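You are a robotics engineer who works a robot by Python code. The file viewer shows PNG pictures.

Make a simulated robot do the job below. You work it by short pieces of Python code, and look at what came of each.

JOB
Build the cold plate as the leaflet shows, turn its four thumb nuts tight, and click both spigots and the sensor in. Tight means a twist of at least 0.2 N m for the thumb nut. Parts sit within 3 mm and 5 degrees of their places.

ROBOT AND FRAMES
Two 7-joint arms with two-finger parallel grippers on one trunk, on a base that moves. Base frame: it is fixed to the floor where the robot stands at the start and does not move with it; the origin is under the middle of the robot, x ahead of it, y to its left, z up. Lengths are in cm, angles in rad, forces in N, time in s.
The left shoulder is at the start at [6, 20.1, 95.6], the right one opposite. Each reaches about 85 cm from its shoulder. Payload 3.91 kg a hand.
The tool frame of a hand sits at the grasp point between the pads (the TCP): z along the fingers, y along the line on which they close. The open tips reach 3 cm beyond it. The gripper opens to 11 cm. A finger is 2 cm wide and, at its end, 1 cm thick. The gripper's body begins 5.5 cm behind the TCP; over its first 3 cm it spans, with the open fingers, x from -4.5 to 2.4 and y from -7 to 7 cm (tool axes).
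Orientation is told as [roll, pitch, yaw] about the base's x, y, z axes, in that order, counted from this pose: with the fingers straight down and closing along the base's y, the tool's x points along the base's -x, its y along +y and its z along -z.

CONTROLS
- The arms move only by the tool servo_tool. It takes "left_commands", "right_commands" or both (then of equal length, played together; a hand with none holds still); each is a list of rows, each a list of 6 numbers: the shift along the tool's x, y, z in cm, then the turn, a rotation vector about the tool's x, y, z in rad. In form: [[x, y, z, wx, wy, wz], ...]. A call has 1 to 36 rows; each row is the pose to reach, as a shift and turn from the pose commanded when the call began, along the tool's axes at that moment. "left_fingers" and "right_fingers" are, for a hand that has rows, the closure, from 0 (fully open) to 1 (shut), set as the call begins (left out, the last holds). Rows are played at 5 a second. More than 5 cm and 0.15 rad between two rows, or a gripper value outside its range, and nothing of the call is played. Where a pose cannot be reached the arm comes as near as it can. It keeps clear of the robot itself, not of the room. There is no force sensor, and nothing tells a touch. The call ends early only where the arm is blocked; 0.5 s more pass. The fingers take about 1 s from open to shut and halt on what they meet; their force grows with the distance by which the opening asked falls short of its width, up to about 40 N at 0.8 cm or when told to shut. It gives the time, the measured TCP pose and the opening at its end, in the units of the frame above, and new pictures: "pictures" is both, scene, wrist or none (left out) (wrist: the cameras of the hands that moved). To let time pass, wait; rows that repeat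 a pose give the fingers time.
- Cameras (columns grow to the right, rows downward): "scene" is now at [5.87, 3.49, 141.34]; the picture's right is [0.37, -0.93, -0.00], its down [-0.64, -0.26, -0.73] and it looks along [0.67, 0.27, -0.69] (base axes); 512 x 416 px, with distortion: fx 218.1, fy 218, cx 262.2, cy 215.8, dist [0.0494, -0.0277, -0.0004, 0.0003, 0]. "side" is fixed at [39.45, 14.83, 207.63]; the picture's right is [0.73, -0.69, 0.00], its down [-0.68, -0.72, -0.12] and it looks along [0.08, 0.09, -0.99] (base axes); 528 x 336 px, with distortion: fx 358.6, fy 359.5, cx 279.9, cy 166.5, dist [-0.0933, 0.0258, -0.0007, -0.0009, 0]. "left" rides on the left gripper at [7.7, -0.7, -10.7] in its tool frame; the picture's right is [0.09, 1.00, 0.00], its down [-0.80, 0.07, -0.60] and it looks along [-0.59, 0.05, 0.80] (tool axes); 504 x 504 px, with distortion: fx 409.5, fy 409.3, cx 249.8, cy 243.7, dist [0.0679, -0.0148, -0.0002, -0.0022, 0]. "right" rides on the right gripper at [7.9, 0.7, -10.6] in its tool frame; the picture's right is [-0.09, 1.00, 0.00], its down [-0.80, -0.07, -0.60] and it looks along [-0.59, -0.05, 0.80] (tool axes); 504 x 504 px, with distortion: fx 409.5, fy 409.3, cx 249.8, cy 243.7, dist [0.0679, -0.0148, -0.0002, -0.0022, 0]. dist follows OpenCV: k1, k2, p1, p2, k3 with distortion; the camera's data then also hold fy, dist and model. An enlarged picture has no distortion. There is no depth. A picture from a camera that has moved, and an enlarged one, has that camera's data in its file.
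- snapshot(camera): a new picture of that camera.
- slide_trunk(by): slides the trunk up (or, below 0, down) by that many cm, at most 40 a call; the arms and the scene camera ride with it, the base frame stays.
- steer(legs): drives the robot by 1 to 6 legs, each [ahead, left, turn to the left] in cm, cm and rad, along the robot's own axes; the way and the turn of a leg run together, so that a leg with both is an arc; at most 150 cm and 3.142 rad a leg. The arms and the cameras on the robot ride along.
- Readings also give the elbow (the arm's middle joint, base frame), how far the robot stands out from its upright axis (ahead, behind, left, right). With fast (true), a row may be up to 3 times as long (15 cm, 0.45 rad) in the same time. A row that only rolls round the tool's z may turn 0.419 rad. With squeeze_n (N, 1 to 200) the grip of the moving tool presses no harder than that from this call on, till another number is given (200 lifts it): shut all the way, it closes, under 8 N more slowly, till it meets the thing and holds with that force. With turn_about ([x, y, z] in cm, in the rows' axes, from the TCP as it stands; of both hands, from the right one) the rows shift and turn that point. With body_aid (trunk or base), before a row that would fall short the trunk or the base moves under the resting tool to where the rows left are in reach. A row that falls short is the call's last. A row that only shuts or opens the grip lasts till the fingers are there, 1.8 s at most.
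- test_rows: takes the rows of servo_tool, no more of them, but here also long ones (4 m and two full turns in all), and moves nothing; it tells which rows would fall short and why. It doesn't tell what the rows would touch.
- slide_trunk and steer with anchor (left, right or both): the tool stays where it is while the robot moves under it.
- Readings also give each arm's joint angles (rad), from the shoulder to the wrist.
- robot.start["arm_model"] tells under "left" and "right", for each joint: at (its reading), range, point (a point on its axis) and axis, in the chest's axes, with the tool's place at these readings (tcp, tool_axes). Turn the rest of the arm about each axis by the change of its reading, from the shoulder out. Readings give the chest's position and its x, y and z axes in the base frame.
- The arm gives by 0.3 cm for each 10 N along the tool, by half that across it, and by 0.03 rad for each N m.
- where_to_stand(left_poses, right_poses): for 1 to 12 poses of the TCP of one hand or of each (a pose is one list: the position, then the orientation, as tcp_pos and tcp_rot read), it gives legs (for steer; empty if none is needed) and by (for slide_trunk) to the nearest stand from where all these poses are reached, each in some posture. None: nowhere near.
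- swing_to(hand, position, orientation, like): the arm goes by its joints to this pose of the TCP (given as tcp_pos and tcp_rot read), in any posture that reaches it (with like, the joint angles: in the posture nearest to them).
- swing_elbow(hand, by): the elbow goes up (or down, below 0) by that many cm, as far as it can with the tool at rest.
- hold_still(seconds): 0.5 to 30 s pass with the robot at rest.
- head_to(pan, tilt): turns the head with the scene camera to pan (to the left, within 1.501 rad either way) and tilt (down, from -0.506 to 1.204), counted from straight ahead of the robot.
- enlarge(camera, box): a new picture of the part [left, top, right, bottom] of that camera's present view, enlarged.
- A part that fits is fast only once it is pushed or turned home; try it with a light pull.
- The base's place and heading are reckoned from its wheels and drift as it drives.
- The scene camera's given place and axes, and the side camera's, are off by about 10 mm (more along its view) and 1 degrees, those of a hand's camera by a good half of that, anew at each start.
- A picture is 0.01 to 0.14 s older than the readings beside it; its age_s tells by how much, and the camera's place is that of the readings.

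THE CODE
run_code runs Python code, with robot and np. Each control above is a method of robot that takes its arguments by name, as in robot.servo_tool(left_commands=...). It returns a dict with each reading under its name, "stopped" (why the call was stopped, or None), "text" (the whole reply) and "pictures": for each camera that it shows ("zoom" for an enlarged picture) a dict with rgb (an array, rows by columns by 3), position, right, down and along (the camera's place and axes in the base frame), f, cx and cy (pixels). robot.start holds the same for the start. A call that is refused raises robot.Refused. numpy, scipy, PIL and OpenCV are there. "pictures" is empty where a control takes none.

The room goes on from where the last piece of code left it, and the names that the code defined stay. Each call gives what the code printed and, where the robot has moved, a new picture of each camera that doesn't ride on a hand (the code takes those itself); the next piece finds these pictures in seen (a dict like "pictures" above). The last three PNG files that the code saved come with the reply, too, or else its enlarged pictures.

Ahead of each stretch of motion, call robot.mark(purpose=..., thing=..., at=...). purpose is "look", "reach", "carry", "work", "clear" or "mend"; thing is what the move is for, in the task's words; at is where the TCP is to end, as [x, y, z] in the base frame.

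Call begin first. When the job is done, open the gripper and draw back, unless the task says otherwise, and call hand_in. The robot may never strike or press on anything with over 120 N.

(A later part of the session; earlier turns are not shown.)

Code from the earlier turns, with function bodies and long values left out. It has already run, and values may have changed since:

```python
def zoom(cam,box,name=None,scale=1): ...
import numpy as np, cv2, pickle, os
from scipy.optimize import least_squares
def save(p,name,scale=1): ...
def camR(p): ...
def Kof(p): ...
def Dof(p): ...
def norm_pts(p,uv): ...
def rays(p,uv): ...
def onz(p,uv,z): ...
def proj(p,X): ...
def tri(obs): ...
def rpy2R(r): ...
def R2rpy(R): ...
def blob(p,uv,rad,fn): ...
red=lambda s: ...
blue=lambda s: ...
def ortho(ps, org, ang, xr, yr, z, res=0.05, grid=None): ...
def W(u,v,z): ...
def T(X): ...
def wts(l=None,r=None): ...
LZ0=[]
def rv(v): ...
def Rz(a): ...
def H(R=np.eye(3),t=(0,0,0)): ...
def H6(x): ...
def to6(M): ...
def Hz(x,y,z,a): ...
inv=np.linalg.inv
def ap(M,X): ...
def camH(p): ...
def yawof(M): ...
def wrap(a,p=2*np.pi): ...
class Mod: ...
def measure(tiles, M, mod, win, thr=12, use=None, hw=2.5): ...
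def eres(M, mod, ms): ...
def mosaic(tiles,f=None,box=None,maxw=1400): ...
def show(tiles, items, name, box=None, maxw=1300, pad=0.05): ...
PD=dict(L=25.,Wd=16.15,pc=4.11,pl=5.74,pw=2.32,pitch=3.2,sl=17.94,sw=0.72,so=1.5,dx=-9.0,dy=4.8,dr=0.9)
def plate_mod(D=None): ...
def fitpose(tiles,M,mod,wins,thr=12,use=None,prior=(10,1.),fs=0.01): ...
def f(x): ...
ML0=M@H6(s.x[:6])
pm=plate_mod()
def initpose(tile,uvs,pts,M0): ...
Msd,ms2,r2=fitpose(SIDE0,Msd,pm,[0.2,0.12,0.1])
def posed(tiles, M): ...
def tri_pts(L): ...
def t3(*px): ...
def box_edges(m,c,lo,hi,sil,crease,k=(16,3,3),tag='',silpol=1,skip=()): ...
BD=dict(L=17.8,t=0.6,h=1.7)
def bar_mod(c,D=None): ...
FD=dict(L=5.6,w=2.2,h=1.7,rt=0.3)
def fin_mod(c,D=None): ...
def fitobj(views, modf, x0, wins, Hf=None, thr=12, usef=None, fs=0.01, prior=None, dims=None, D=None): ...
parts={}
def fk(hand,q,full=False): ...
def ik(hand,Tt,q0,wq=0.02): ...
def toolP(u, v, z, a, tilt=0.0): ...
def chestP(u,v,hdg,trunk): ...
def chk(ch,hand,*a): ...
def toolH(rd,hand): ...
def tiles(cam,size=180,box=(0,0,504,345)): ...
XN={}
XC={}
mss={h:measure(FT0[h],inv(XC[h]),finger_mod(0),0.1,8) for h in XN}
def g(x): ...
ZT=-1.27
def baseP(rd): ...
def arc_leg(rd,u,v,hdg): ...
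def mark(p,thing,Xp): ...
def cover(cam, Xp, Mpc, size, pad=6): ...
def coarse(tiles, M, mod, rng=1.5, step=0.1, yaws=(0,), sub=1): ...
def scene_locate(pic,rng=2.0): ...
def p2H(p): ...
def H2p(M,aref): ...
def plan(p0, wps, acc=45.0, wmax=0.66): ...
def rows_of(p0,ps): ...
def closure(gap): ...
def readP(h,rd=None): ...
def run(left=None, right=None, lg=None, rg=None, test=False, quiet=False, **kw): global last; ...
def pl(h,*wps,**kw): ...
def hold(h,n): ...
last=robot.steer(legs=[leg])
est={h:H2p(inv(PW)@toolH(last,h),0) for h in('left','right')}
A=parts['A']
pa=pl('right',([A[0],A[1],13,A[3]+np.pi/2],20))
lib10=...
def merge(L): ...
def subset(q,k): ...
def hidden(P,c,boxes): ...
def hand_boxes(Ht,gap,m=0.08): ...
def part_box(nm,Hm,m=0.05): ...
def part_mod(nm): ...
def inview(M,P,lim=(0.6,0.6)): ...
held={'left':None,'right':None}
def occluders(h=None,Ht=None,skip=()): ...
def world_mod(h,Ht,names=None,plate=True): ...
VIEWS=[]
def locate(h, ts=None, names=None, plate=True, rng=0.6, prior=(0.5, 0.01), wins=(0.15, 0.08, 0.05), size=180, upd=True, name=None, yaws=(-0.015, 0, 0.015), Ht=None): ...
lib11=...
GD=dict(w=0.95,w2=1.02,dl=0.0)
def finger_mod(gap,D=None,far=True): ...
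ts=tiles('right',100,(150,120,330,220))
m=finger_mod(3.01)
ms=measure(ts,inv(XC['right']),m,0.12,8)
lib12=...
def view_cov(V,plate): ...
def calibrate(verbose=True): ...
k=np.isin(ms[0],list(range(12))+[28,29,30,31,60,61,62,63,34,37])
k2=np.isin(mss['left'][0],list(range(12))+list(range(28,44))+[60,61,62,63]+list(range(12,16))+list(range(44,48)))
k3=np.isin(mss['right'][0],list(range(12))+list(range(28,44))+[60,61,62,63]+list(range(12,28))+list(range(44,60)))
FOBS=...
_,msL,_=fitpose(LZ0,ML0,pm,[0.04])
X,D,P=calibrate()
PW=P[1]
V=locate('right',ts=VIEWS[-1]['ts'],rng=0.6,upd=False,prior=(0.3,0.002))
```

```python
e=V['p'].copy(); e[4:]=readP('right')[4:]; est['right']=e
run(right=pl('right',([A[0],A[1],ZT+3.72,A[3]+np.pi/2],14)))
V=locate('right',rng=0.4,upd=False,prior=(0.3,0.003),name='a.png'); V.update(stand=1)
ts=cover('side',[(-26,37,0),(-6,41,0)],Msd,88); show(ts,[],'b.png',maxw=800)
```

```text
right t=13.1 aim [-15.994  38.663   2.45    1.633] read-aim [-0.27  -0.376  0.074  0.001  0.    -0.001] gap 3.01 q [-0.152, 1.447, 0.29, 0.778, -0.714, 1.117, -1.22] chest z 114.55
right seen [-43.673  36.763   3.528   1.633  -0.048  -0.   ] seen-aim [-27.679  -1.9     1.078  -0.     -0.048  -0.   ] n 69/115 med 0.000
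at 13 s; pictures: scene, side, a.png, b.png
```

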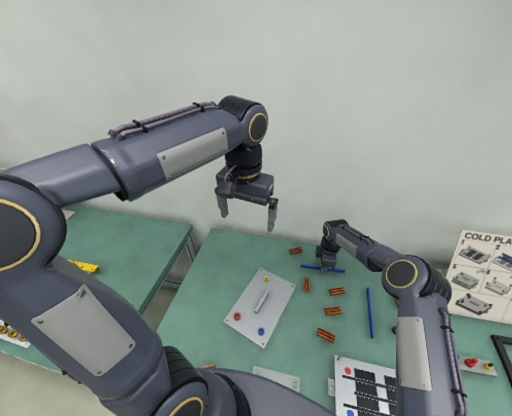

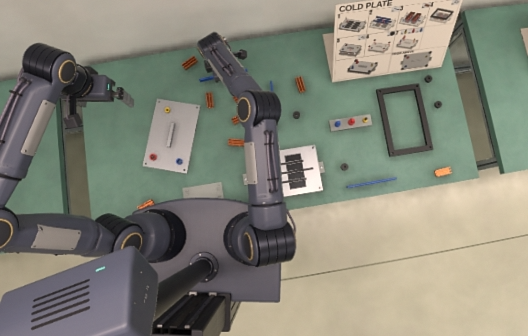

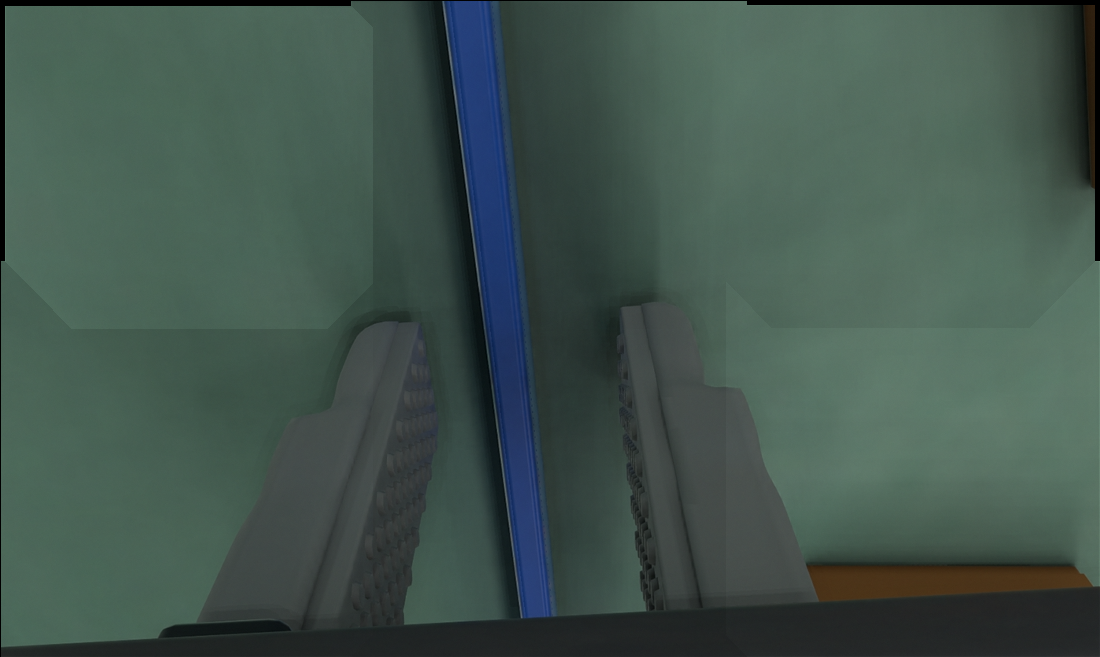

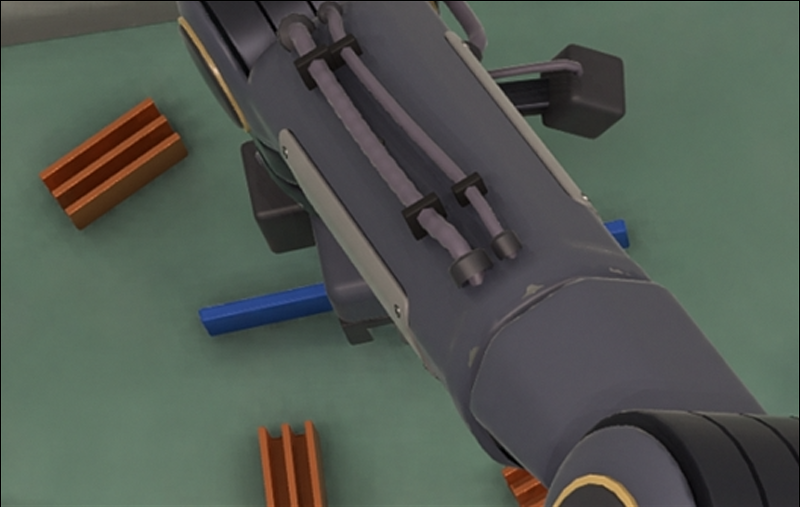

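```python
src=open('lib.py').read()
lib13=r'''
def rob(e,fs): return np.sign(e)*np.sqrt(np.log1p((e/fs)**2))
def locate(h,ts=None,names=None,plate=True,rng=0.6,prior=(0.3,0.004),wins=(0.15,0.08,0.05),size=180,upd=True,name=None,yaws=(-0.015,0,0.015),Ht=None,quiet=False,**info):
    new=ts is None
    ts=ts or tiles(h,size,(0,0,504,345 if h=='left' else 300))
    Ht=p2H(est[h]) if Ht is None else Ht
    m=world_mod(h,Ht,names,plate);M=inv(Ht@XC[h]);Xi=inv(XC[h]);x=np.zeros(6)
    if rng:
        c=m.P.mean(0);Cc=H(t=c);mc=merge([(inv(Cc),m,'')])
        Dh,sc=coarse(ts,M@Cc,mc,rng,max(0.04,rng/14),yaws,max(1,len(m.P)//150));M=M@Cc@Dh@inv(Cc)
        x=to6(inv(Ht)@inv(M)@Xi)
    pr=np.r_[np.ones(3)*prior[0],np.ones(2)*prior[1],max(prior[1],0.02)]
    for w in wins:
        m=world_mod(h,Ht@H6(x),names,plate);ms=measure(ts,Xi@inv(Ht@H6(x)),m,w,10)
        fs=max(0.01,w/5);k=np.sqrt(min(1,40/len(ms[0])))
        x=least_squares(lambda x:np.r_[k*rob(eres(Xi@inv(Ht@H6(x)),m,ms),fs),x/pr],x).x
    Tn=Ht@H6(x);M=Xi@inv(Tn);r=eres(M,m,ms);p=H2p(Tn,est[h][3])
    if not quiet: print(h,'seen',p,'seen-aim',p-est[h],'n %d/%d med %.3f'%(len(r),len(m.P),np.median(abs(r))))
    V=dict(h=h,ts=ts,M=M,T=Tn,aim=est[h].copy(),rd=last,PW=PW.copy(),mod=m,ms=ms,p=p,camnom=camH(ts[0]),stand=STAND,**info)
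    if new: VIEWS.append(V)
    if upd: est[h]=p.copy()
    if name: show(ts,[(M,m,ms)],name,maxw=1000)
    return V
def fitobj(views,modf,x0,wins,Hf=None,thr=12,usef=None,fs=0.01,prior=None,dims=None,D=None,xp=None,extra=None):
    Hf=Hf or (lambda x:Hz(*x)); x=np.array(x0,float);n=len(x);x00=x.copy() if xp is None else np.array(xp,float)
    D=dict(D) if D else None; dims=dims or []
    x=np.r_[x,[D[k] for k in dims]]
    def DD(x):
        if not D: return None
        d=dict(D);d.update(zip(dims,x[n:]));return d
    for w in wins:
        cs=[inv(M@Hf(x[:n]))[:3,3] for t,M in views]
        mods=[modf(c,DD(x)) for c in cs]
        mss=[measure(t,M@Hf(x[:n]),m,w,thr,usef(M@Hf(x[:n]),m,i) if usef else None) for i,((t,M),m) in enumerate(zip(views,mods))]
        k=np.sqrt(min(1,40/max(1,sum(len(ms[0]) for ms in mss))))
        def E(x):
            mm=[modf(c,DD(x)) for c in cs] if dims else mods
            return np.concatenate([eres(M@Hf(x[:n]),m,ms) for (t,M),m,ms in zip(views,mm,mss)])
        def g(x):
            r=[k*rob(E(x),max(fs,w/5))]
            if prior is not None: r.append((x[:n]-x00)/np.array(prior))
            if extra: r.append(extra(x[:n]))
            return np.concatenate(r)
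        s=least_squares(g,x);x=s.x
    mods=[modf(c,DD(x)) for c in cs]
    return dict(x=x[:n],H=Hf(x[:n]),D=DD(x),items=[(M@Hf(x[:n]),m,ms) for (t,M),m,ms in zip(views,mods,mss)],n=[len(ms[0]) for ms in mss],tot=[len(m.P) for m in mods],med=float(np.median(abs(E(x)))),sd=np.sqrt(np.diag(np.linalg.pinv(s.jac.T@s.jac))))
'''
open('lib.py','a').write(lib13); exec(lib13); STAND=1
ts=VIEWS.pop()['ts']
V=locate('right',ts=ts,rng=0.4,upd=False,prior=(0.15,0.003))
e=est['right'].copy(); e[1]=V['p'][1]; est['right']=e
mark('reach','far bar of the cold plate',(A[0],A[1],2.45))
tg=np.r_[A[0],A[1],e[2],A[3]+np.pi/2,0,0]
run(right=[tg]*4,rg=0,squeeze_n=30)
ts=tiles('right',130,(130,0,360,300)); show(ts,[],'a.png',maxw=900)
```

```text
right seen [-15.998  38.447   2.558   1.632   0.     -0.   ] seen-aim [-0.004 -0.215  0.108 -0.001  0.    -0.   ] n 61/67 med 0.002
right t=14.3 aim [-15.994  38.663   2.45    1.633] read-aim [-0.204 -0.064  0.134  0.    -0.003  0.   ] gap 0.53 q [-0.155, 1.459, 0.293, 0.749, -0.71, 1.134, -1.232] chest z 114.55
at 14 s; pictures: scene, side, a.png
```

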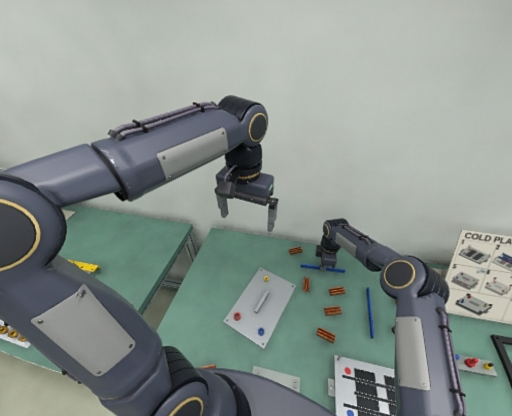

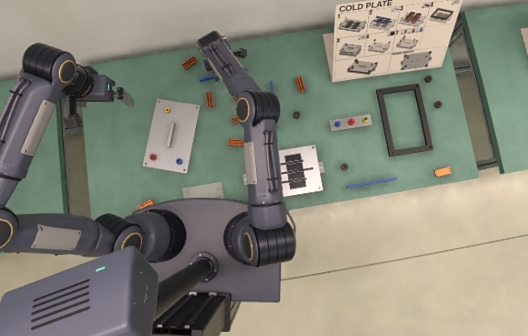

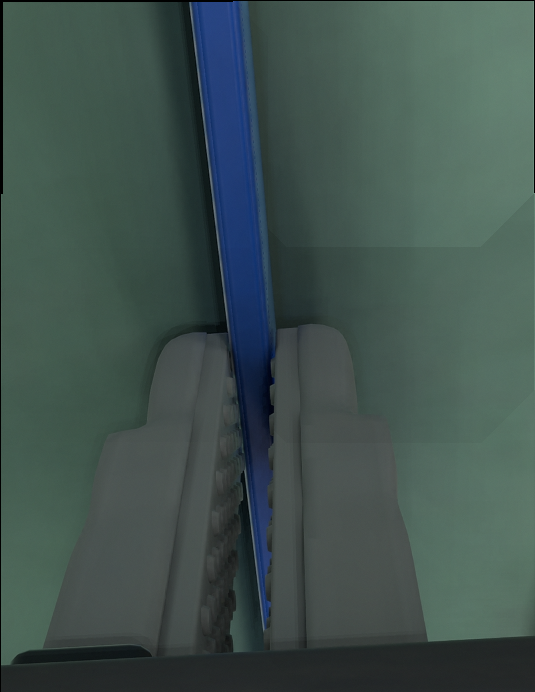

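```python
def grab_rel(h,nm):
    held[h]=(nm,inv(p2H(est[h]))@Hz(*parts.pop(nm)))
grab_rel('right','A')
F=parts['F1']; e=est['right']
pr=pl('right',([e[0],e[1],9,e[3]],14,4),([-5,17,22,np.pi/2-0.174],20))
pf=hold('left',3)+pl('left',([F[0]-1,F[1]-1,18,F[3]],20,6),([F[0],F[1],9,F[3]],16))
print(len(pr),len(pf))
run(left=pf,right=pr,test=True)
mark('reach','far fin block',(F[0],F[1],2.45))
run(left=pf,right=pr,lg=7.6,squeeze_n=30)
V=locate('left',rng=0.8,upd=False,wins=(0.2,0.1,0.05),name='a.png',cal='parts')
```

```text
12 18
test: every row is in reach
left t=18.8 aim [-27.574  45.379   9.      0.484] read-aim [-0.063 -0.032  0.144 -0.007 -0.004 -0.   ] gap 7.58 q [-0.154, 1.358, -0.098, 0.597, -0.271, 1.246, 0.878] chest z 114.53
right t=18.8 aim [-5.    17.    22.     1.397] read-aim [-0.215 -0.028  0.174 -0.002  0.     0.001] gap 0.46 q [0.049, 0.482, 0.34, 1.847, -0.592, 1.018, -0.944] chest z 114.53
left seen [-27.54   45.448   9.022   0.475  -0.001   0.001] seen-aim [ 0.034  0.068  0.022 -0.009 -0.001  0.001] n 94/94 med 0.002
at 19 s; pictures: scene, side, a.png
```

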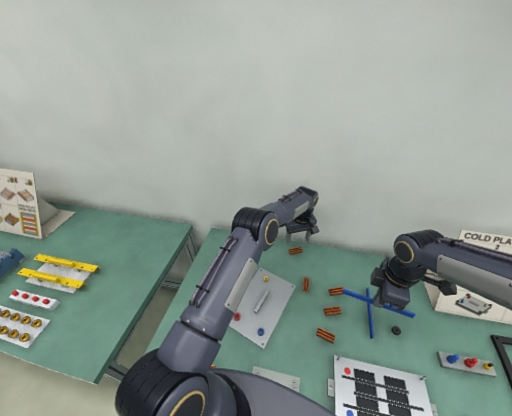

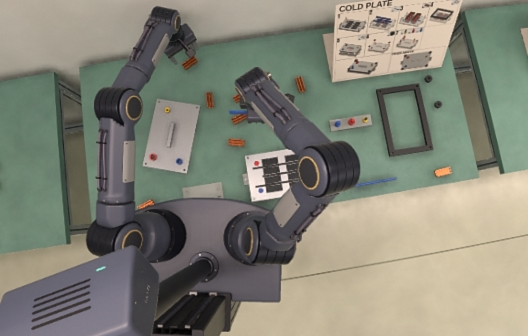

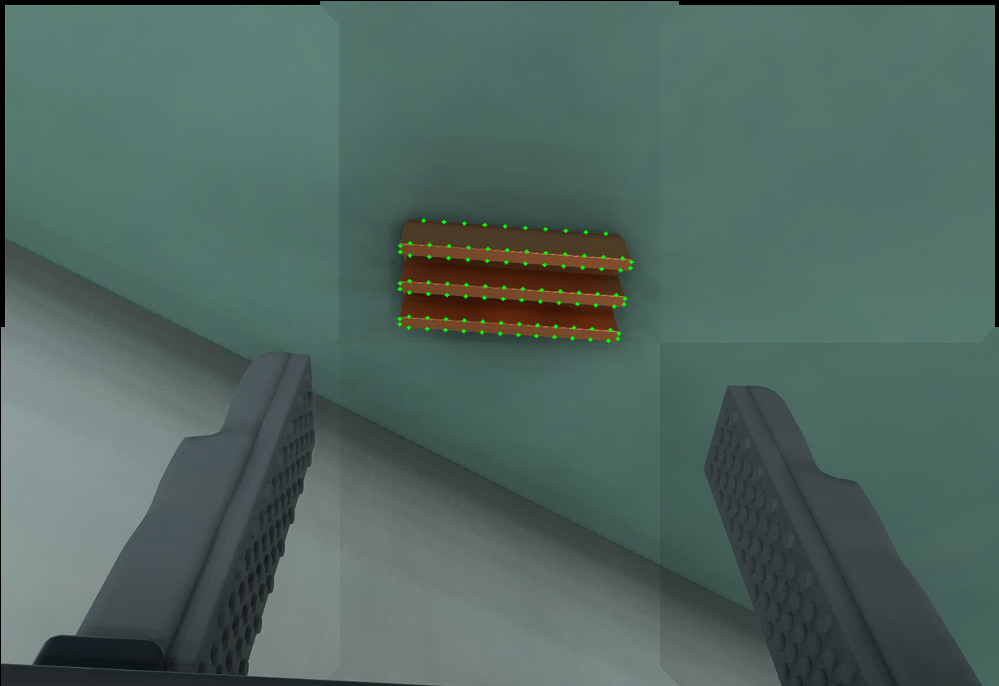

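```python
def add_fingers(h,ts,gap,tags=('tip','near')):
    m=finger_mod(gap); use=np.array([t.startswith(tags) for t in m.tag]); ms=measure(ts,inv(XC[h]),m,0.1,8,use)
    print('finger res',np.median(eres(inv(XC[h]),m,ms)[ms[0]<12]),np.median(eres(inv(XC[h]),m,ms)[(ms[0]>=32)&(ms[0]<44)]),len(ms[0])); FOBS.append((h,gap,ms))
add_fingers('left',V['ts'],7.59)
est['left']=V['p'].copy()
run(left=pl('left',([F[0],F[1],ZT+3.72,F[3]],14)))
V=locate('left',rng=0.3,upd=False,wins=(0.12,0.06),cal='parts')
assert np.abs((V['p']-V['aim'])[:3]).max()<0.3
run(left=hold('left',1),lg=0,squeeze_n=30)
V=locate('left',rng=0.2,upd=False,wins=(0.12,0.06),name='a.png')
```

```text
finger res -0.0069607968625007635 0.006029577236329317 32
left t=20.3 aim [-27.574  45.379   2.45    0.484] read-aim [-0.015 -0.12   0.024  0.004  0.003  0.002] gap 7.58 q [-0.115, 1.475, -0.103, 0.557, -0.265, 1.157, 0.876] chest z 114.53
left seen [-27.545  45.394   2.444   0.487  -0.      0.002] seen-aim [ 0.029  0.015 -0.006  0.003 -0.     0.002] n 94/94 med 0.002
left t=21.4 aim [-27.574  45.379   2.45    0.484] read-aim [-0.01  -0.092 -0.026  0.007  0.001 -0.003] gap 5.58 q [-0.119, 1.47, -0.106, 0.569, -0.267, 1.15, 0.883] chest z 114.53
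left seen [-27.532  45.298   2.473   0.487   0.     -0.002] seen-aim [ 0.042 -0.081  0.023  0.003  0.    -0.002] n 82/82 med 0.002
at 21 s; pictures: scene, side, a.png
```

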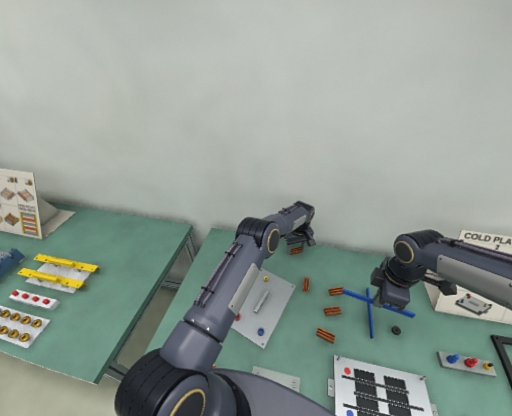

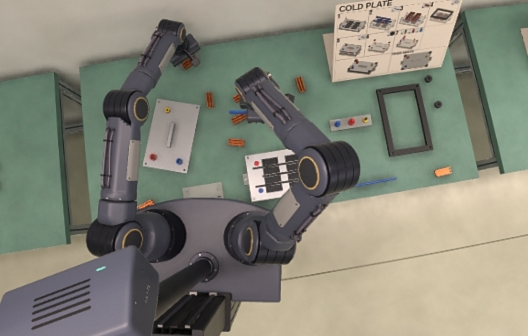

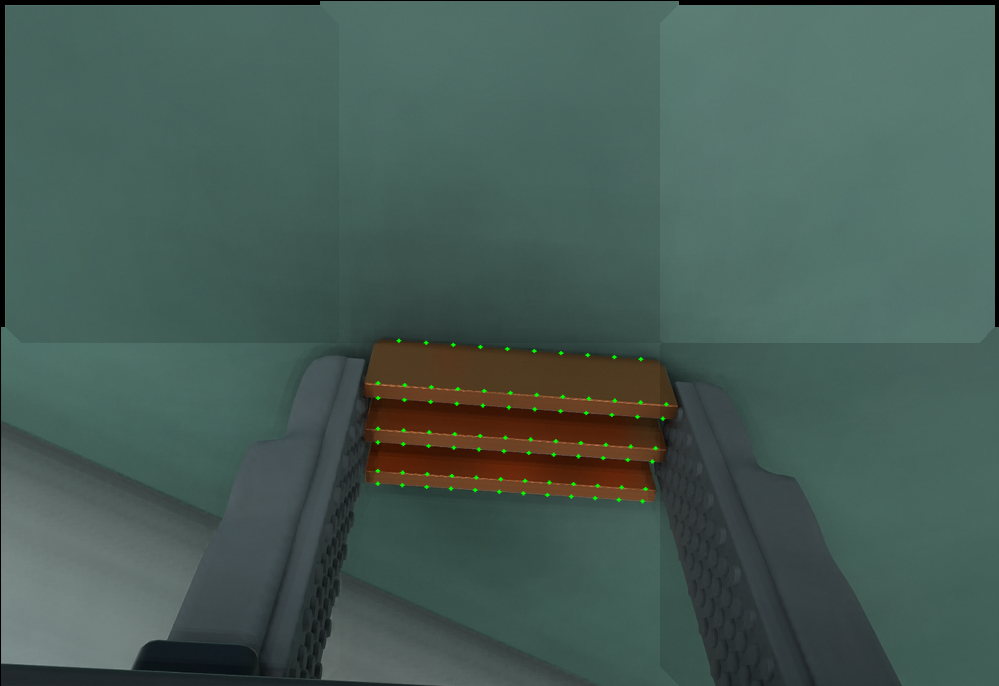

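```python
held['left']=('F1',inv(V['T'])@Hz(*parts.pop('F1')))
e=est['left']
pf=pl('left',([e[0],e[1],9,e[3]],14,4),([-53,20,22,-0.174],20))
mark('carry','bar and fin block to the cold plate',(-53,20,22))
run(left=pf)
leg=arc_leg(last,9.5,-35.5,0.0); print(leg)
mark('carry','bar and fin block to the cold plate',(26,9,22))
last=robot.steer(legs=[leg]); print(last['text']); print(to6(baseP(last)))
for h in est: est[h]=readP(h)
print(est)
```

```text
left t=25.3 aim [-53.     20.     22.     -0.174] read-aim [ 0.238 -0.267  0.054  0.006 -0.005  0.003] gap 5.57 q [0.157, 0.216, -0.063, 1.977, -0.426, 0.913, 0.044] chest z 114.56
[-9.19, -38.77, 0.1777]
clock: 27.9
left_tcp_pos: [33.11, 38.43, 105.46]
left_tcp_rot: [-0.001, -0.001, 0.977]
left_finger_gap: 5.57
left_joint angles: [0.164, 0.216, -0.063, 1.977, -0.417, 0.909, 0.033]
left_elbow: [18.41, 18.14, 145.03]
right_tcp_pos: [75.29, 16.17, 105.59]
right_tcp_rot: [-0.001, 0.001, 2.54]
right_finger_gap: 0.46
right_joint angles: [0.049, 0.482, 0.342, 1.843, -0.588, 1.023, -0.948]
right_elbow: [75.57, -10.76, 142.56]
trunk travel left (down, up): [-58.9, 0.1]
robot x, y, heading: [37.99, -11.16, 0.969]
stands out: [49.2, 28.7, 39.2, 38.2]
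chest position: [37.85, -10.82, 114.59]
chest axes: [[0.5652, 0.825, -0.0019], [-0.825, 0.5652, -0.001], [0.0003, 0.0021, 1.0]]
head pan, tilt: [0.382, 0.756]
[  9.786 -35.638 -83.406   0.      0.      1.569]
{'left': array([-22.246,   2.531,  22.054,   0.006,   0.001,  -0.001]), 'right': array([25.135,  7.981, 22.184,  1.569,  0.001,  0.001])}
at 28 s; pictures: scene, side
```

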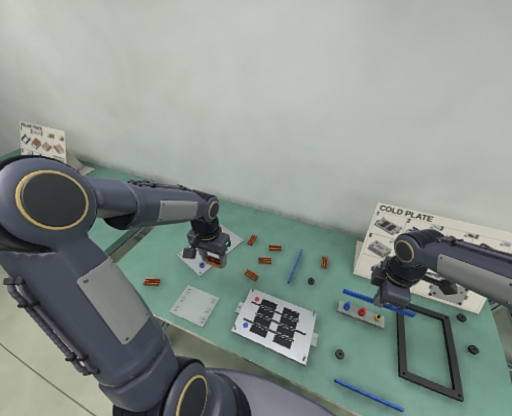

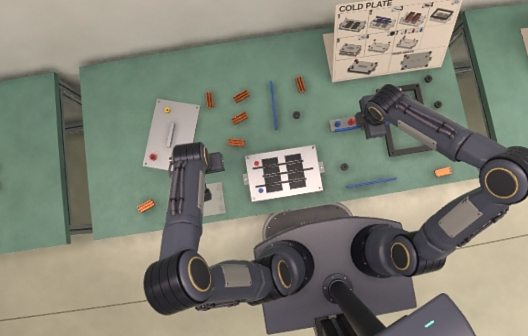

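```python
mark('carry','first bar',(25,8,12))
last=robot.slide_trunk(by=-10); STAND=2
print(last['chest position'],last['robot x, y, heading'])
pic=robot.snapshot(camera='scene')['pictures']['scene']
Pn,SCT,MSC=scene_locate(pic)
PW=Hz(Pn[0,3],Pn[1,3],PW[2,3],yawof(Pn)); print(to6(baseP(last)))
for h in est: est[h]=readP(h)
print(est)
SDT=cover('side',pm.P,Msd,88); M_,ms_,r_=fitpose(SDT,Msd,pm,[0.12,0.1]); print(to6(inv(Msd)@M_),len(r_),np.median(abs(r_)))
show(SCT,[(MSC,pm,None)],'a.png','auto',1200)
```

```text
[37.95, -10.9, 104.44] [37.98, -11.15, 0.969]
coarse [ 0.1  -0.05  0.    0.    0.   -0.01] 35.292373073802274 n 509 0.010639948268790443 plate [50.089 23.853 83.249  0.    -0.004 -0.609]
[ 10.074 -35.642 -83.406   0.      0.      1.578]
{'left': array([-22.323,   2.128,  12.044,   0.015,   0.001,  -0.001]), 'right': array([25.15 ,  8.195, 12.334,  1.578,  0.001,  0.001])}
[-0.     0.012 -0.044 -0.006 -0.002 -0.   ] 510 0.008081741233677386
at 30 s; pictures: scene, side, a.png
```

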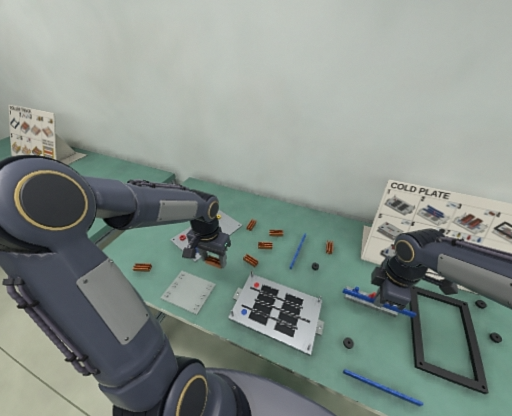

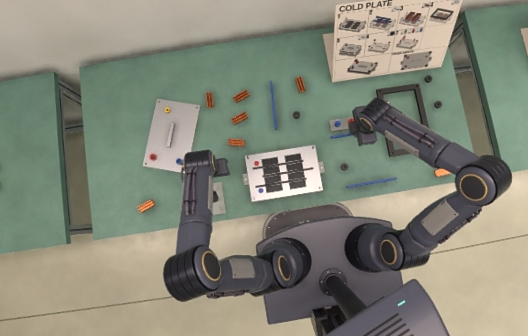

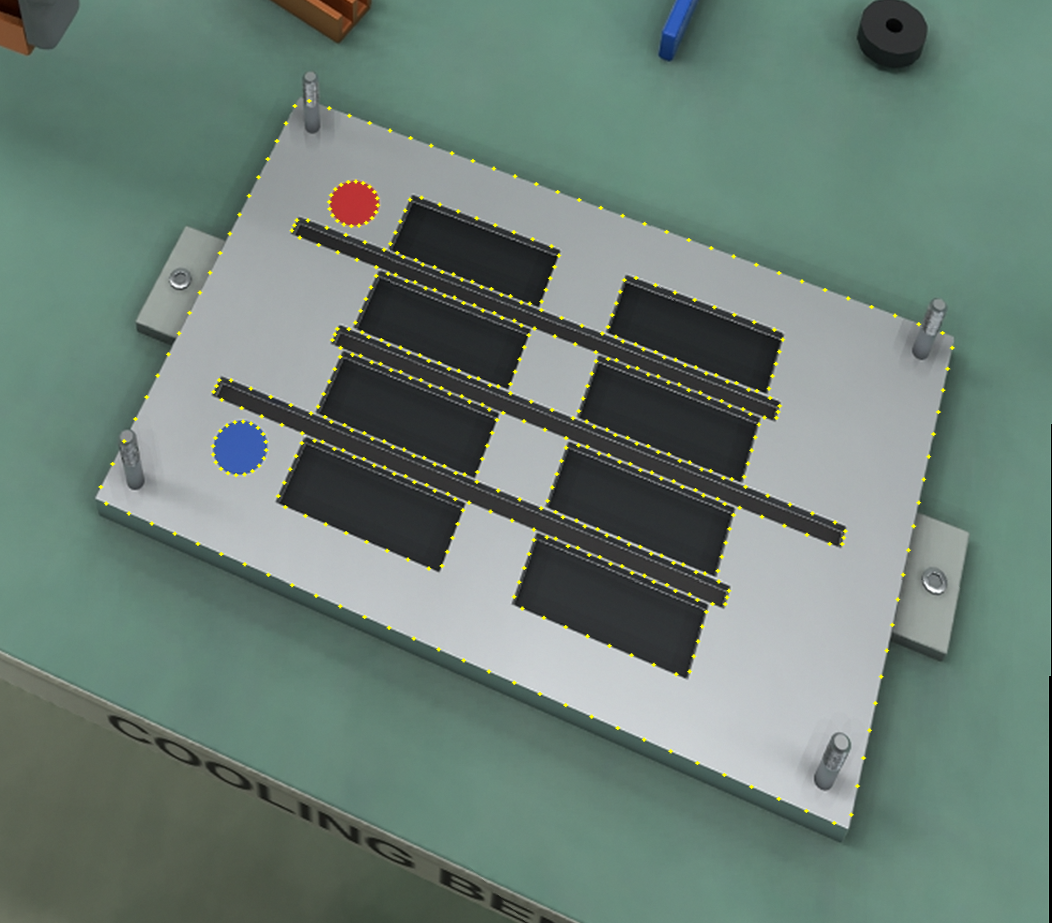

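```python
SLOT=[(-1.5,3.2),(1.5,0.0),(-1.5,-3.2)]
def tool_for(h,Hpart,aref):
    return H2p(Hpart@inv(held[h][1]),aref)
print(to6(held['right'][1]))
tg=tool_for('right',Hz(*SLOT[0],1.0,0),np.pi/2); tg[4:]=0; print(tg)
pr=pl('right',([tg[0]+1,tg[1],10.5,tg[3]],20,4),(tg,12))
mark('carry','first bar',(tg[0],tg[1],3.3))
run(right=pr)
V=locate('right',rng=0.8,upd=False,wins=(0.15,0.08,0.04),name='a.png',cal='plate',prior=(0.5,0.01))
```

```text
[ 0.     0.     3.72   3.142 -0.     0.   ]
[-1.5    3.2    4.72   1.571  0.     0.   ]
right t=33.1 aim [-1.5    3.2    4.72   1.571] read-aim [ 0.018 -0.092  0.034 -0.003  0.002  0.001] gap 0.46 q [-0.538, 0.991, 0.318, 1.6, -0.658, 0.949, -0.321] chest z 104.48
right seen [-1.223  3.144  4.768  1.564 -0.001  0.001] seen-aim [ 0.277 -0.056  0.048 -0.007 -0.001  0.001] n 141/143 med 0.004
at 33 s; pictures: scene, side, a.png
```

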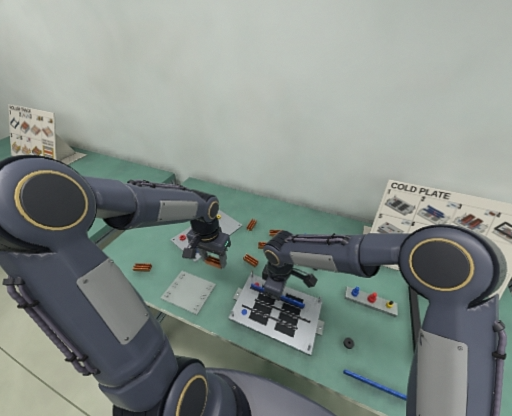

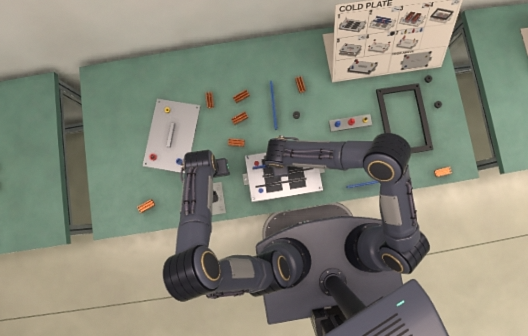

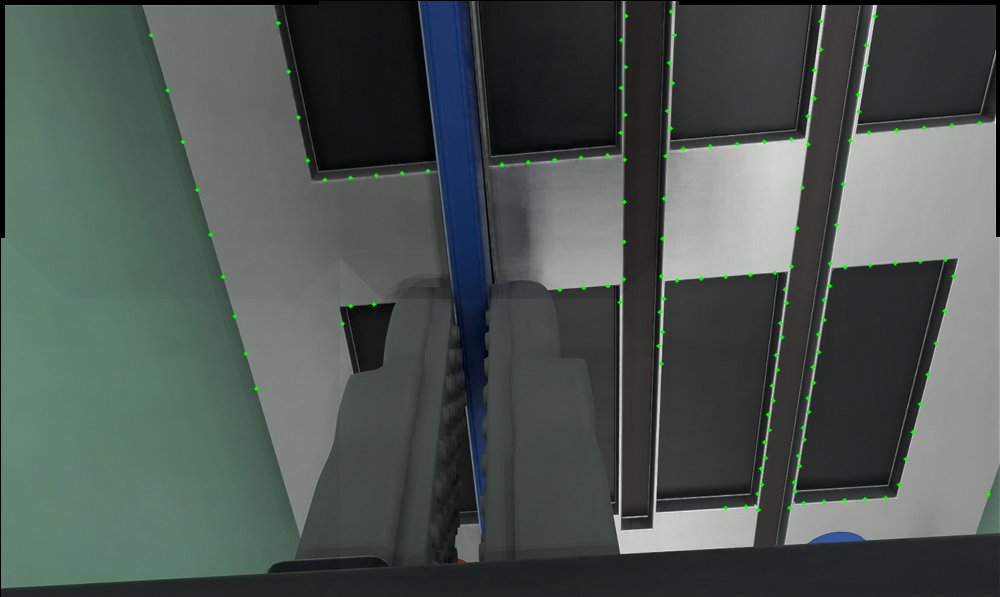

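```python
lib14=r'''
def plate_model(): return pm
def scene_view(extra=(),size=54,quiet=True):
    global MSC
    ts=cover('scene',np.vstack([pm.P]+[np.reshape(e,(-1,3)) for e in extra]),MSC,size,5)
    c=inv(MSC)[:3,3];m=plate_model();use=~hidden(m.P,c,occluders());x=np.zeros(6);M0=MSC.copy()
    for w in (0.2,0.1,0.06):
        ms=measure(ts,M0@H6(x),m,w,12,use);k=np.sqrt(min(1,60/len(ms[0])))
        x=least_squares(lambda x:np.r_[k*rob(eres(M0@H6(x),m,ms),max(0.012,w/5)),x[:3]/0.15,x[3:]/0.0015],x).x
    MSC=M0@H6(x);r=eres(MSC,m,ms)
    if not quiet: print('scene shift',x,len(r),np.median(abs(r)))
    return ts,MSC.copy()
def fit_held(h,V,sv=None,prior=(0.3,0.1,0.1,0.01,0.01,0.01),wins=(0.3,0.12,0.06),name=None,modf=None,thr=12):
    nm,G=held[h];H0=V['T']@G;views=[(V['ts'],V['M'])]+([sv] if sv else [])
    B=occluders(h,V['T'],(nm,))
    def usef(M,m,i):
        Hp=inv(views[i][1])@M;return ~hidden(ap(Hp,m.P),inv(views[i][1])[:3,3],B)
    q=fitobj(views,modf or part_mod(nm),np.zeros(6),wins,Hf=lambda x:H0@H6(x),usef=usef,prior=prior,thr=thr)
    print(nm,'in hand moved by',q['x'],'+-',q['sd'],q['n'],'med %.3f'%q['med'],'\n  at',to6(q['H']))
    if name:
        for i,(t,M) in enumerate(views): show(t,[q['items'][i]],name[i],'auto',1000,0.03)
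    return q
'''
open('lib.py','a').write(lib14); exec(lib14)
sv=scene_view(quiet=False)
q=fit_held('right',V,sv,prior=(0.4,0.1,0.15,0.02,0.02,0.01),name=['a.png','b.png'])
# depth of the slots and pockets
def floor_mod(d):
    m=Mod()
    m.seg((1.5-PD['sl']/2,-0.25,-d),(1.5-PD['sl']/2,0.25,-d),(1,0,0),'lum',3,'',0)
    return m.done()
pv=posed(V['ts'],V['M']); save(ortho(pv,(0,0),0,(-9,-5),(-5,2),0,0.007,0.5),'c.png'); print(inv(V['M'])[:3,3])
```

```text
scene shift [ 0.063 -0.015  0.007  0.001  0.    -0.001] 384 0.01055064593463479
A in hand moved by [ 0.033  0.005 -0.258 -0.014  0.001  0.001] +- [0.007 0.007 0.015 0.003 0.004 0.002] [21, 73] med 0.004 
  at [-1.187  3.145  0.79  -0.015  0.001 -0.005]
[ 5.456  2.242 15.16 ]
at 33 s; pictures: a.png, b.png, c.png
```

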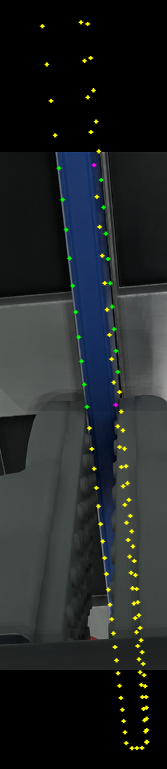

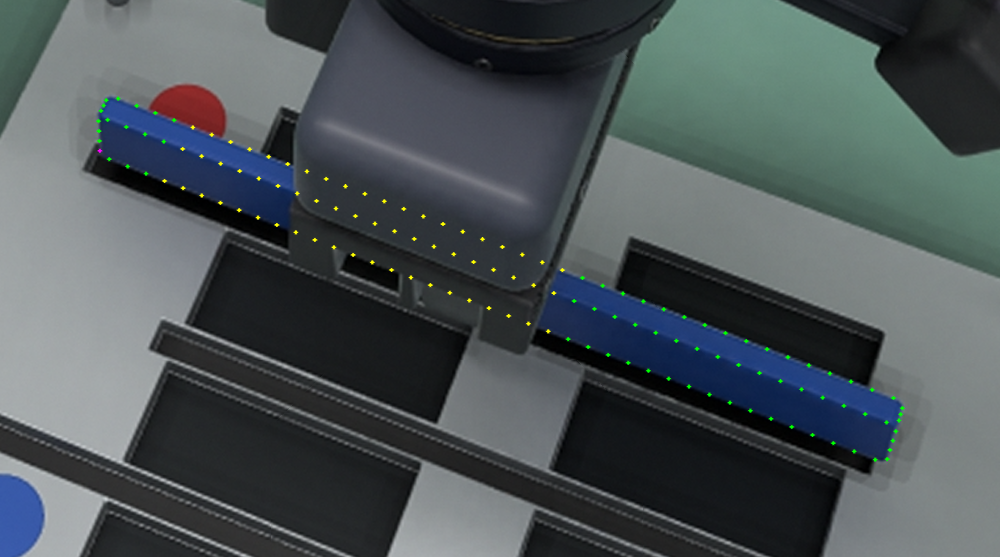

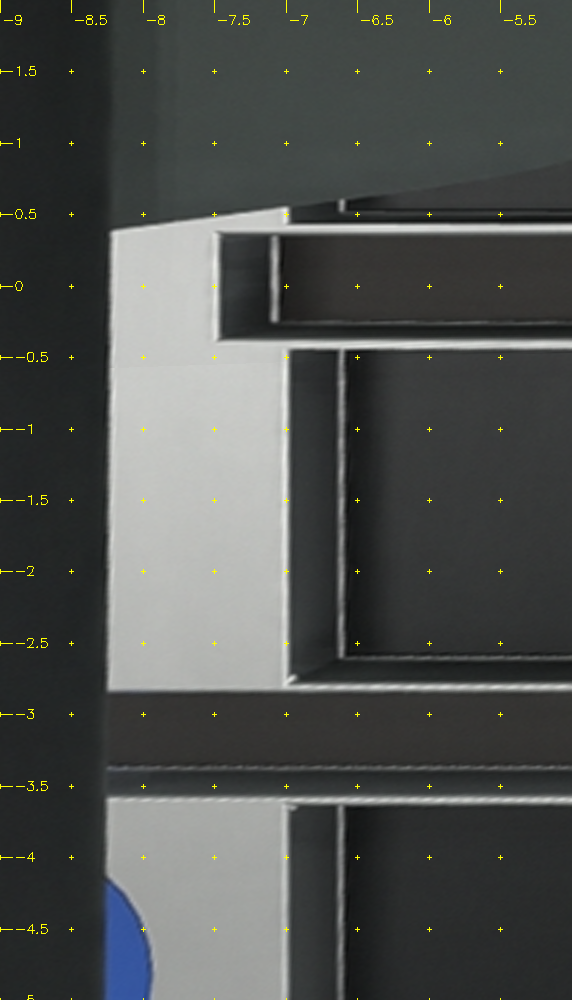

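```python
ZP=-0.43
def set_held(h,V,q): held[h]=(held[h][0],inv(V['T'])@q['H']); est[h]=V['p'].copy()
def aim_part(h,x,y,z,a):
    # tool pose (upright as now) that puts the held part's origin at x,y,z with yaw a
    p=est[h].copy();Hp=p2H(p)@held[h][1];p[3]+=wrap(a-yawof(Hp),np.pi if held[h][0]!='lid' else 2*np.pi);Hp=p2H(p)@held[h][1]
    p[:3]+=np.array([x,y,z])-Hp[:3,3];return p
set_held('right',V,q)
tg=aim_part('right',*SLOT[0],0.25,0)
run(right=pl('right',(tg,4),acc=15))
V=locate('right',rng=0.2,upd=False,wins=(0.1,0.04),cal='plate')
sv=scene_view(quiet=False)
q=fit_held('right',V,sv,prior=(0.1,0.05,0.1,0.01,0.01,0.01),wins=(0.12,0.06))
```

```text
right t=33.9 aim [-1.535  3.198  4.228  1.569] read-aim [-0.275 -0.003 -0.204  0.008 -0.001  0.003] gap 0.46 q [-0.539, 1.009, 0.314, 1.59, -0.663, 0.944, -0.326] chest z 104.48
right seen [-1.487  3.231  4.19   1.573 -0.003  0.002] seen-aim [ 0.048  0.033 -0.038  0.004 -0.002  0.001] n 136/140 med 0.005
scene shift [ 0.009 -0.008  0.008  0.    -0.    -0.   ] 365 0.009784348938202021
A in hand moved by [-0.004  0.001 -0.015  0.001 -0.001  0.   ] +- [0.007 0.007 0.015 0.003 0.004 0.002] [24, 73] med 0.004 
  at [-1.451  3.225  0.197 -0.016 -0.002  0.004]
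at 34 s; pictures: scene, side, 298_zoom.png, 299_zoom.png, 300_zoom.png
```

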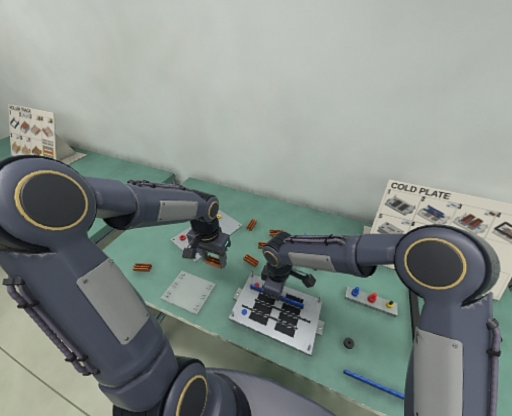

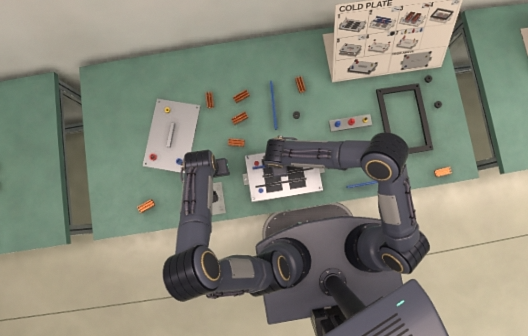

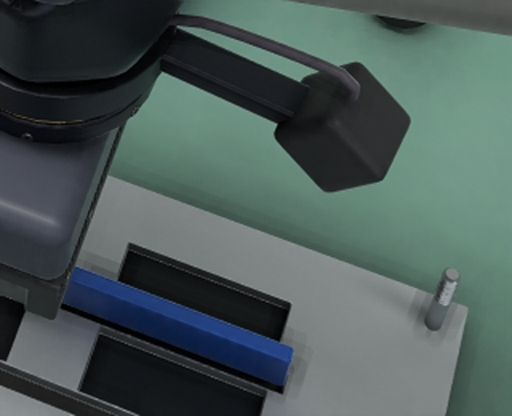

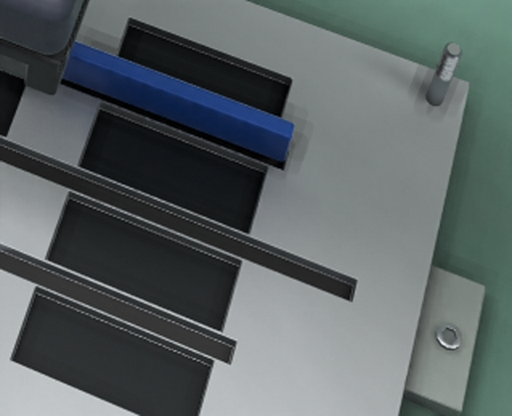

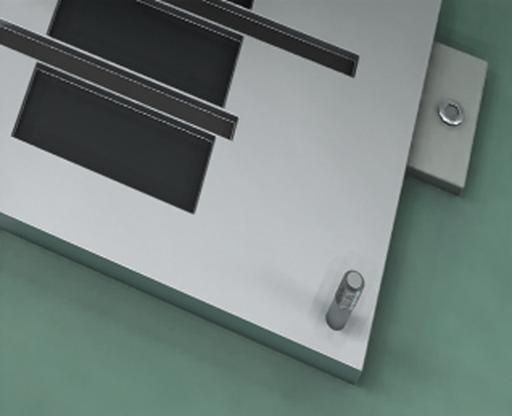

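```python
set_held('right',V,q)
tg=aim_part('right',*SLOT[0],ZP-0.05,0)
run(right=pl('right',(tg,2.5),acc=10))
V=locate('right',rng=0.2,upd=False,wins=(0.1,0.04))
sv=scene_view()
def seated_mod(nm):
    def f(c,D=None):
        m=part_mod(nm)(c,D); return subset(m,m.P[:,2]>0.5)
    return f
q=fit_held('right',V,sv,prior=(0.1,0.05,0.15,0.02,0.02,0.01),wins=(0.2,0.12,0.06),modf=seated_mod('A'))
show(sv[0],[q['items'][1]],'a.png','auto',1000,0.03)
```

```text
right t=34.7 aim [-1.536  3.206  3.513  1.569] read-aim [-0.232 -0.054  0.022  0.008  0.001 -0.003] gap 0.46 q [-0.538, 1.019, 0.311, 1.592, -0.668, 0.929, -0.323] chest z 104.49
right seen [-1.54   3.228  3.683  1.572 -0.004 -0.001] seen-aim [-0.004  0.022  0.17   0.003 -0.001 -0.003] n 129/133 med 0.005
A in hand moved by [-0.001 -0.022 -0.028 -0.016  0.004 -0.   ] +- [0.007 0.021 0.017 0.013 0.004 0.002] [14, 52] med 0.004 
  at [-1.516  3.196 -0.338 -0.033  0.004  0.002]
at 35 s; pictures: scene, side, a.png
```

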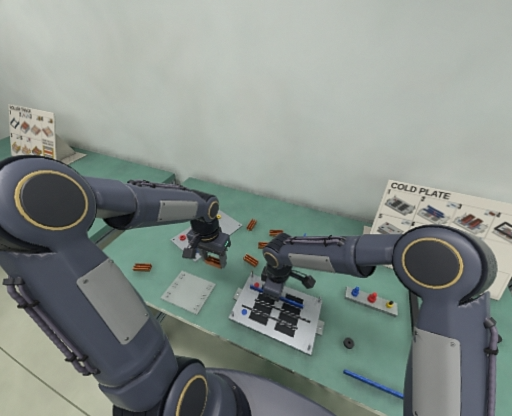

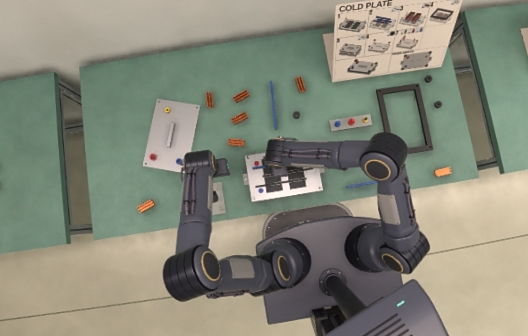

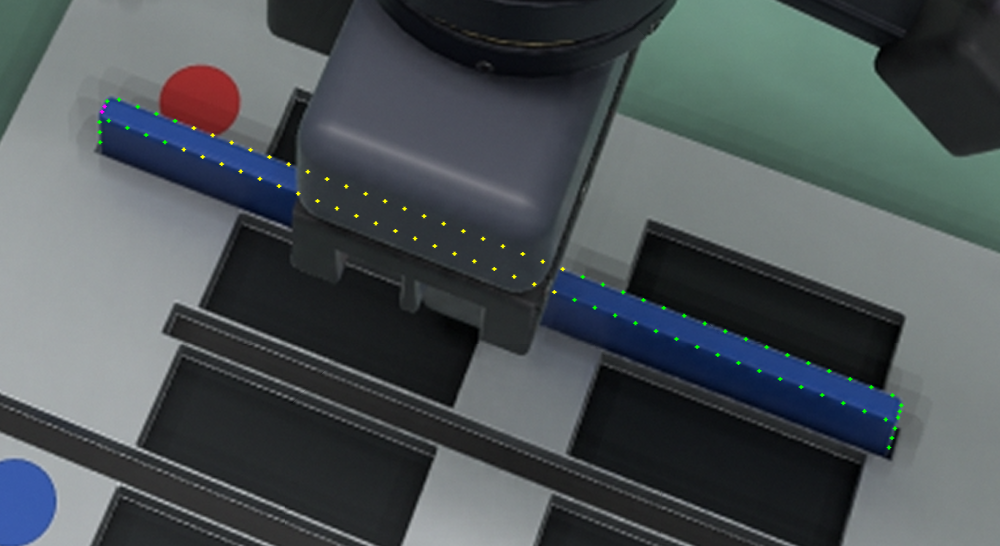

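```python
mark('work','first bar',est['right'][:3]-[0,0,0.2])
tg=est['right'].copy(); tg[2]-=0.2
run(right=pl('right',(tg,2.5),acc=10))
V=locate('right',rng=0.3,upd=False,wins=(0.15,0.08,0.04),prior=(0.4,0.004))
sv=scene_view()
q=fit_held('right',V,sv,prior=(0.1,0.05,0.15,0.02,0.02,0.01),wins=(0.2,0.12,0.06),modf=seated_mod('A'))
show(V['ts'],[q['items'][0]],'a.png',maxw=700)
```

```text
right t=35.3 aim [-1.536  3.206  3.313  1.569] read-aim [-0.227 -0.062  0.212  0.006  0.004 -0.001] gap 0.46 q [-0.539, 1.018, 0.309, 1.593, -0.67, 0.927, -0.319] chest z 104.49
right seen [-1.543  3.221  3.676  1.572 -0.002 -0.001] seen-aim [-0.006  0.016  0.363  0.003  0.001 -0.002] n 130/134 med 0.005
A in hand moved by [ 0.    -0.022 -0.031 -0.017  0.003 -0.001] +- [0.007 0.021 0.017 0.013 0.004 0.002] [12, 52] med 0.004 
  at [-1.515  3.198 -0.348 -0.031  0.004  0.002]
at 35 s; pictures: scene, side, a.png
```

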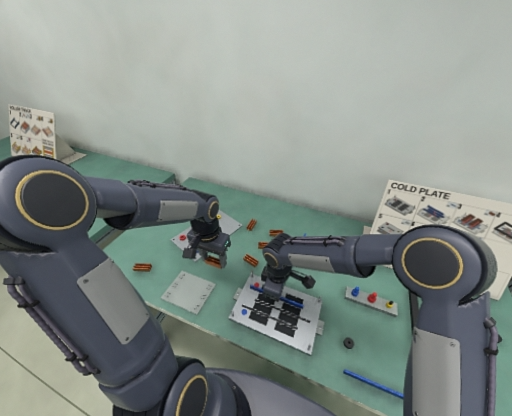

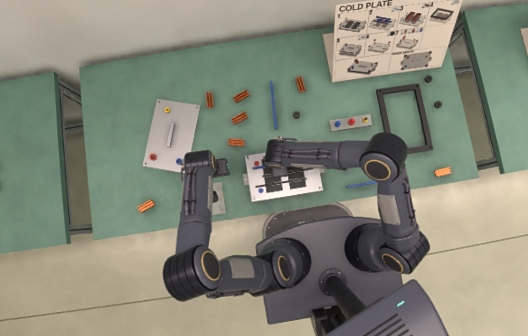

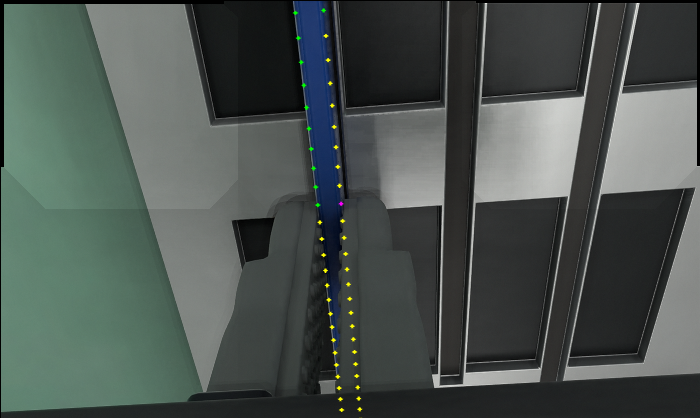

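```python
ZP=-0.35
def refresh():
    global PW
    X,D,P=calibrate(); XC.update(X); GD.update(D); PW=P[STAND]
def release(h,gap,q=None,at=None):
    nm=held[h][0]; held[h]=None
    if at is not None: parts[nm]=np.array(at,float)
    run(**{h:hold(h,1),h[0]+'g':gap},quiet=True)
refresh()
Cb=parts['C']; e=est['right']
mark('clear','first bar',(e[0],e[1],9))
release('right',2.6,at=(-1.515,3.2,ZP,0.002))
pr=pl('right',([e[0],e[1],10,e[3]],14,4),([Cb[0],Cb[1],10,Cb[3]+np.pi/2],20,5),([Cb[0],Cb[1],ZT+3.62,Cb[3]+np.pi/2],10))
mark('reach','second bar',(Cb[0],Cb[1],2.35))
run(right=pr,rg=3.0)
V=locate('right',rng=0.6,upd=False,prior=(0.2,0.003),name='a.png',plate=False,names=['C'])
```

```text
left [-0.417 -0.591 -0.243  0.003  0.002  0.005] +- [0.048 0.043 0.043 0.003 0.003 0.001] pos [  8.281  -1.169 -10.543]
right [ 0.236  0.827  0.852 -0.008  0.002 -0.01 ] +- [0.031 0.032 0.038 0.002 0.002 0.001] pos [  6.712   0.834 -10.407]
{'w': np.float64(0.974), 'w2': np.float64(0.962), 'dl': np.float64(0.093)} {0: array([49.851, 23.643, 83.396, -0.596]), 1: array([50.026, 23.759, 83.396, -0.598]), 2: array([49.865, 23.984, 83.396, -0.603])}
  right parts [-0.971 12.424 43.21  -0.176] seen-read [-0.06   0.324  0.115  0.     0.003  0.007]
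  right parts [-15.659  38.498  12.679   1.635] seen-read [ 0.048 -0.006 -0.046  0.001 -0.006 -0.006]
  left parts [-27.543  45.453   9.009   0.475] seen-read [ 0.019  0.037 -0.146  0.     0.003  0.001]
  left parts [-27.548  45.399   2.431   0.487] seen-read [-0.035  0.071 -0.054  0.001 -0.003 -0.001]
  right plate [-1.237  3.136  4.745  1.563] seen-read [-0.03   0.001 -0.019  0.    -0.001  0.   ]
  right plate [-1.501  3.224  4.167  1.572] seen-read [ 0.034 -0.     0.133 -0.001  0.001 -0.002]
right t=40.3 aim [29.984 -8.209  2.35   1.576] read-aim [-0.012 -0.118 -0.376 -0.006  0.004 -0.004] gap 2.94 q [0.068, 0.377, 0.103, 2.485, -0.96, 0.475, -0.634] chest z 104.33
right seen [29.967 -8.356  2.981  1.57  -0.001 -0.   ] seen-aim [-0.018 -0.147  0.631 -0.006 -0.001 -0.   ] n 46/66 med 0.005
at 40 s; pictures: scene, side, a.png
```

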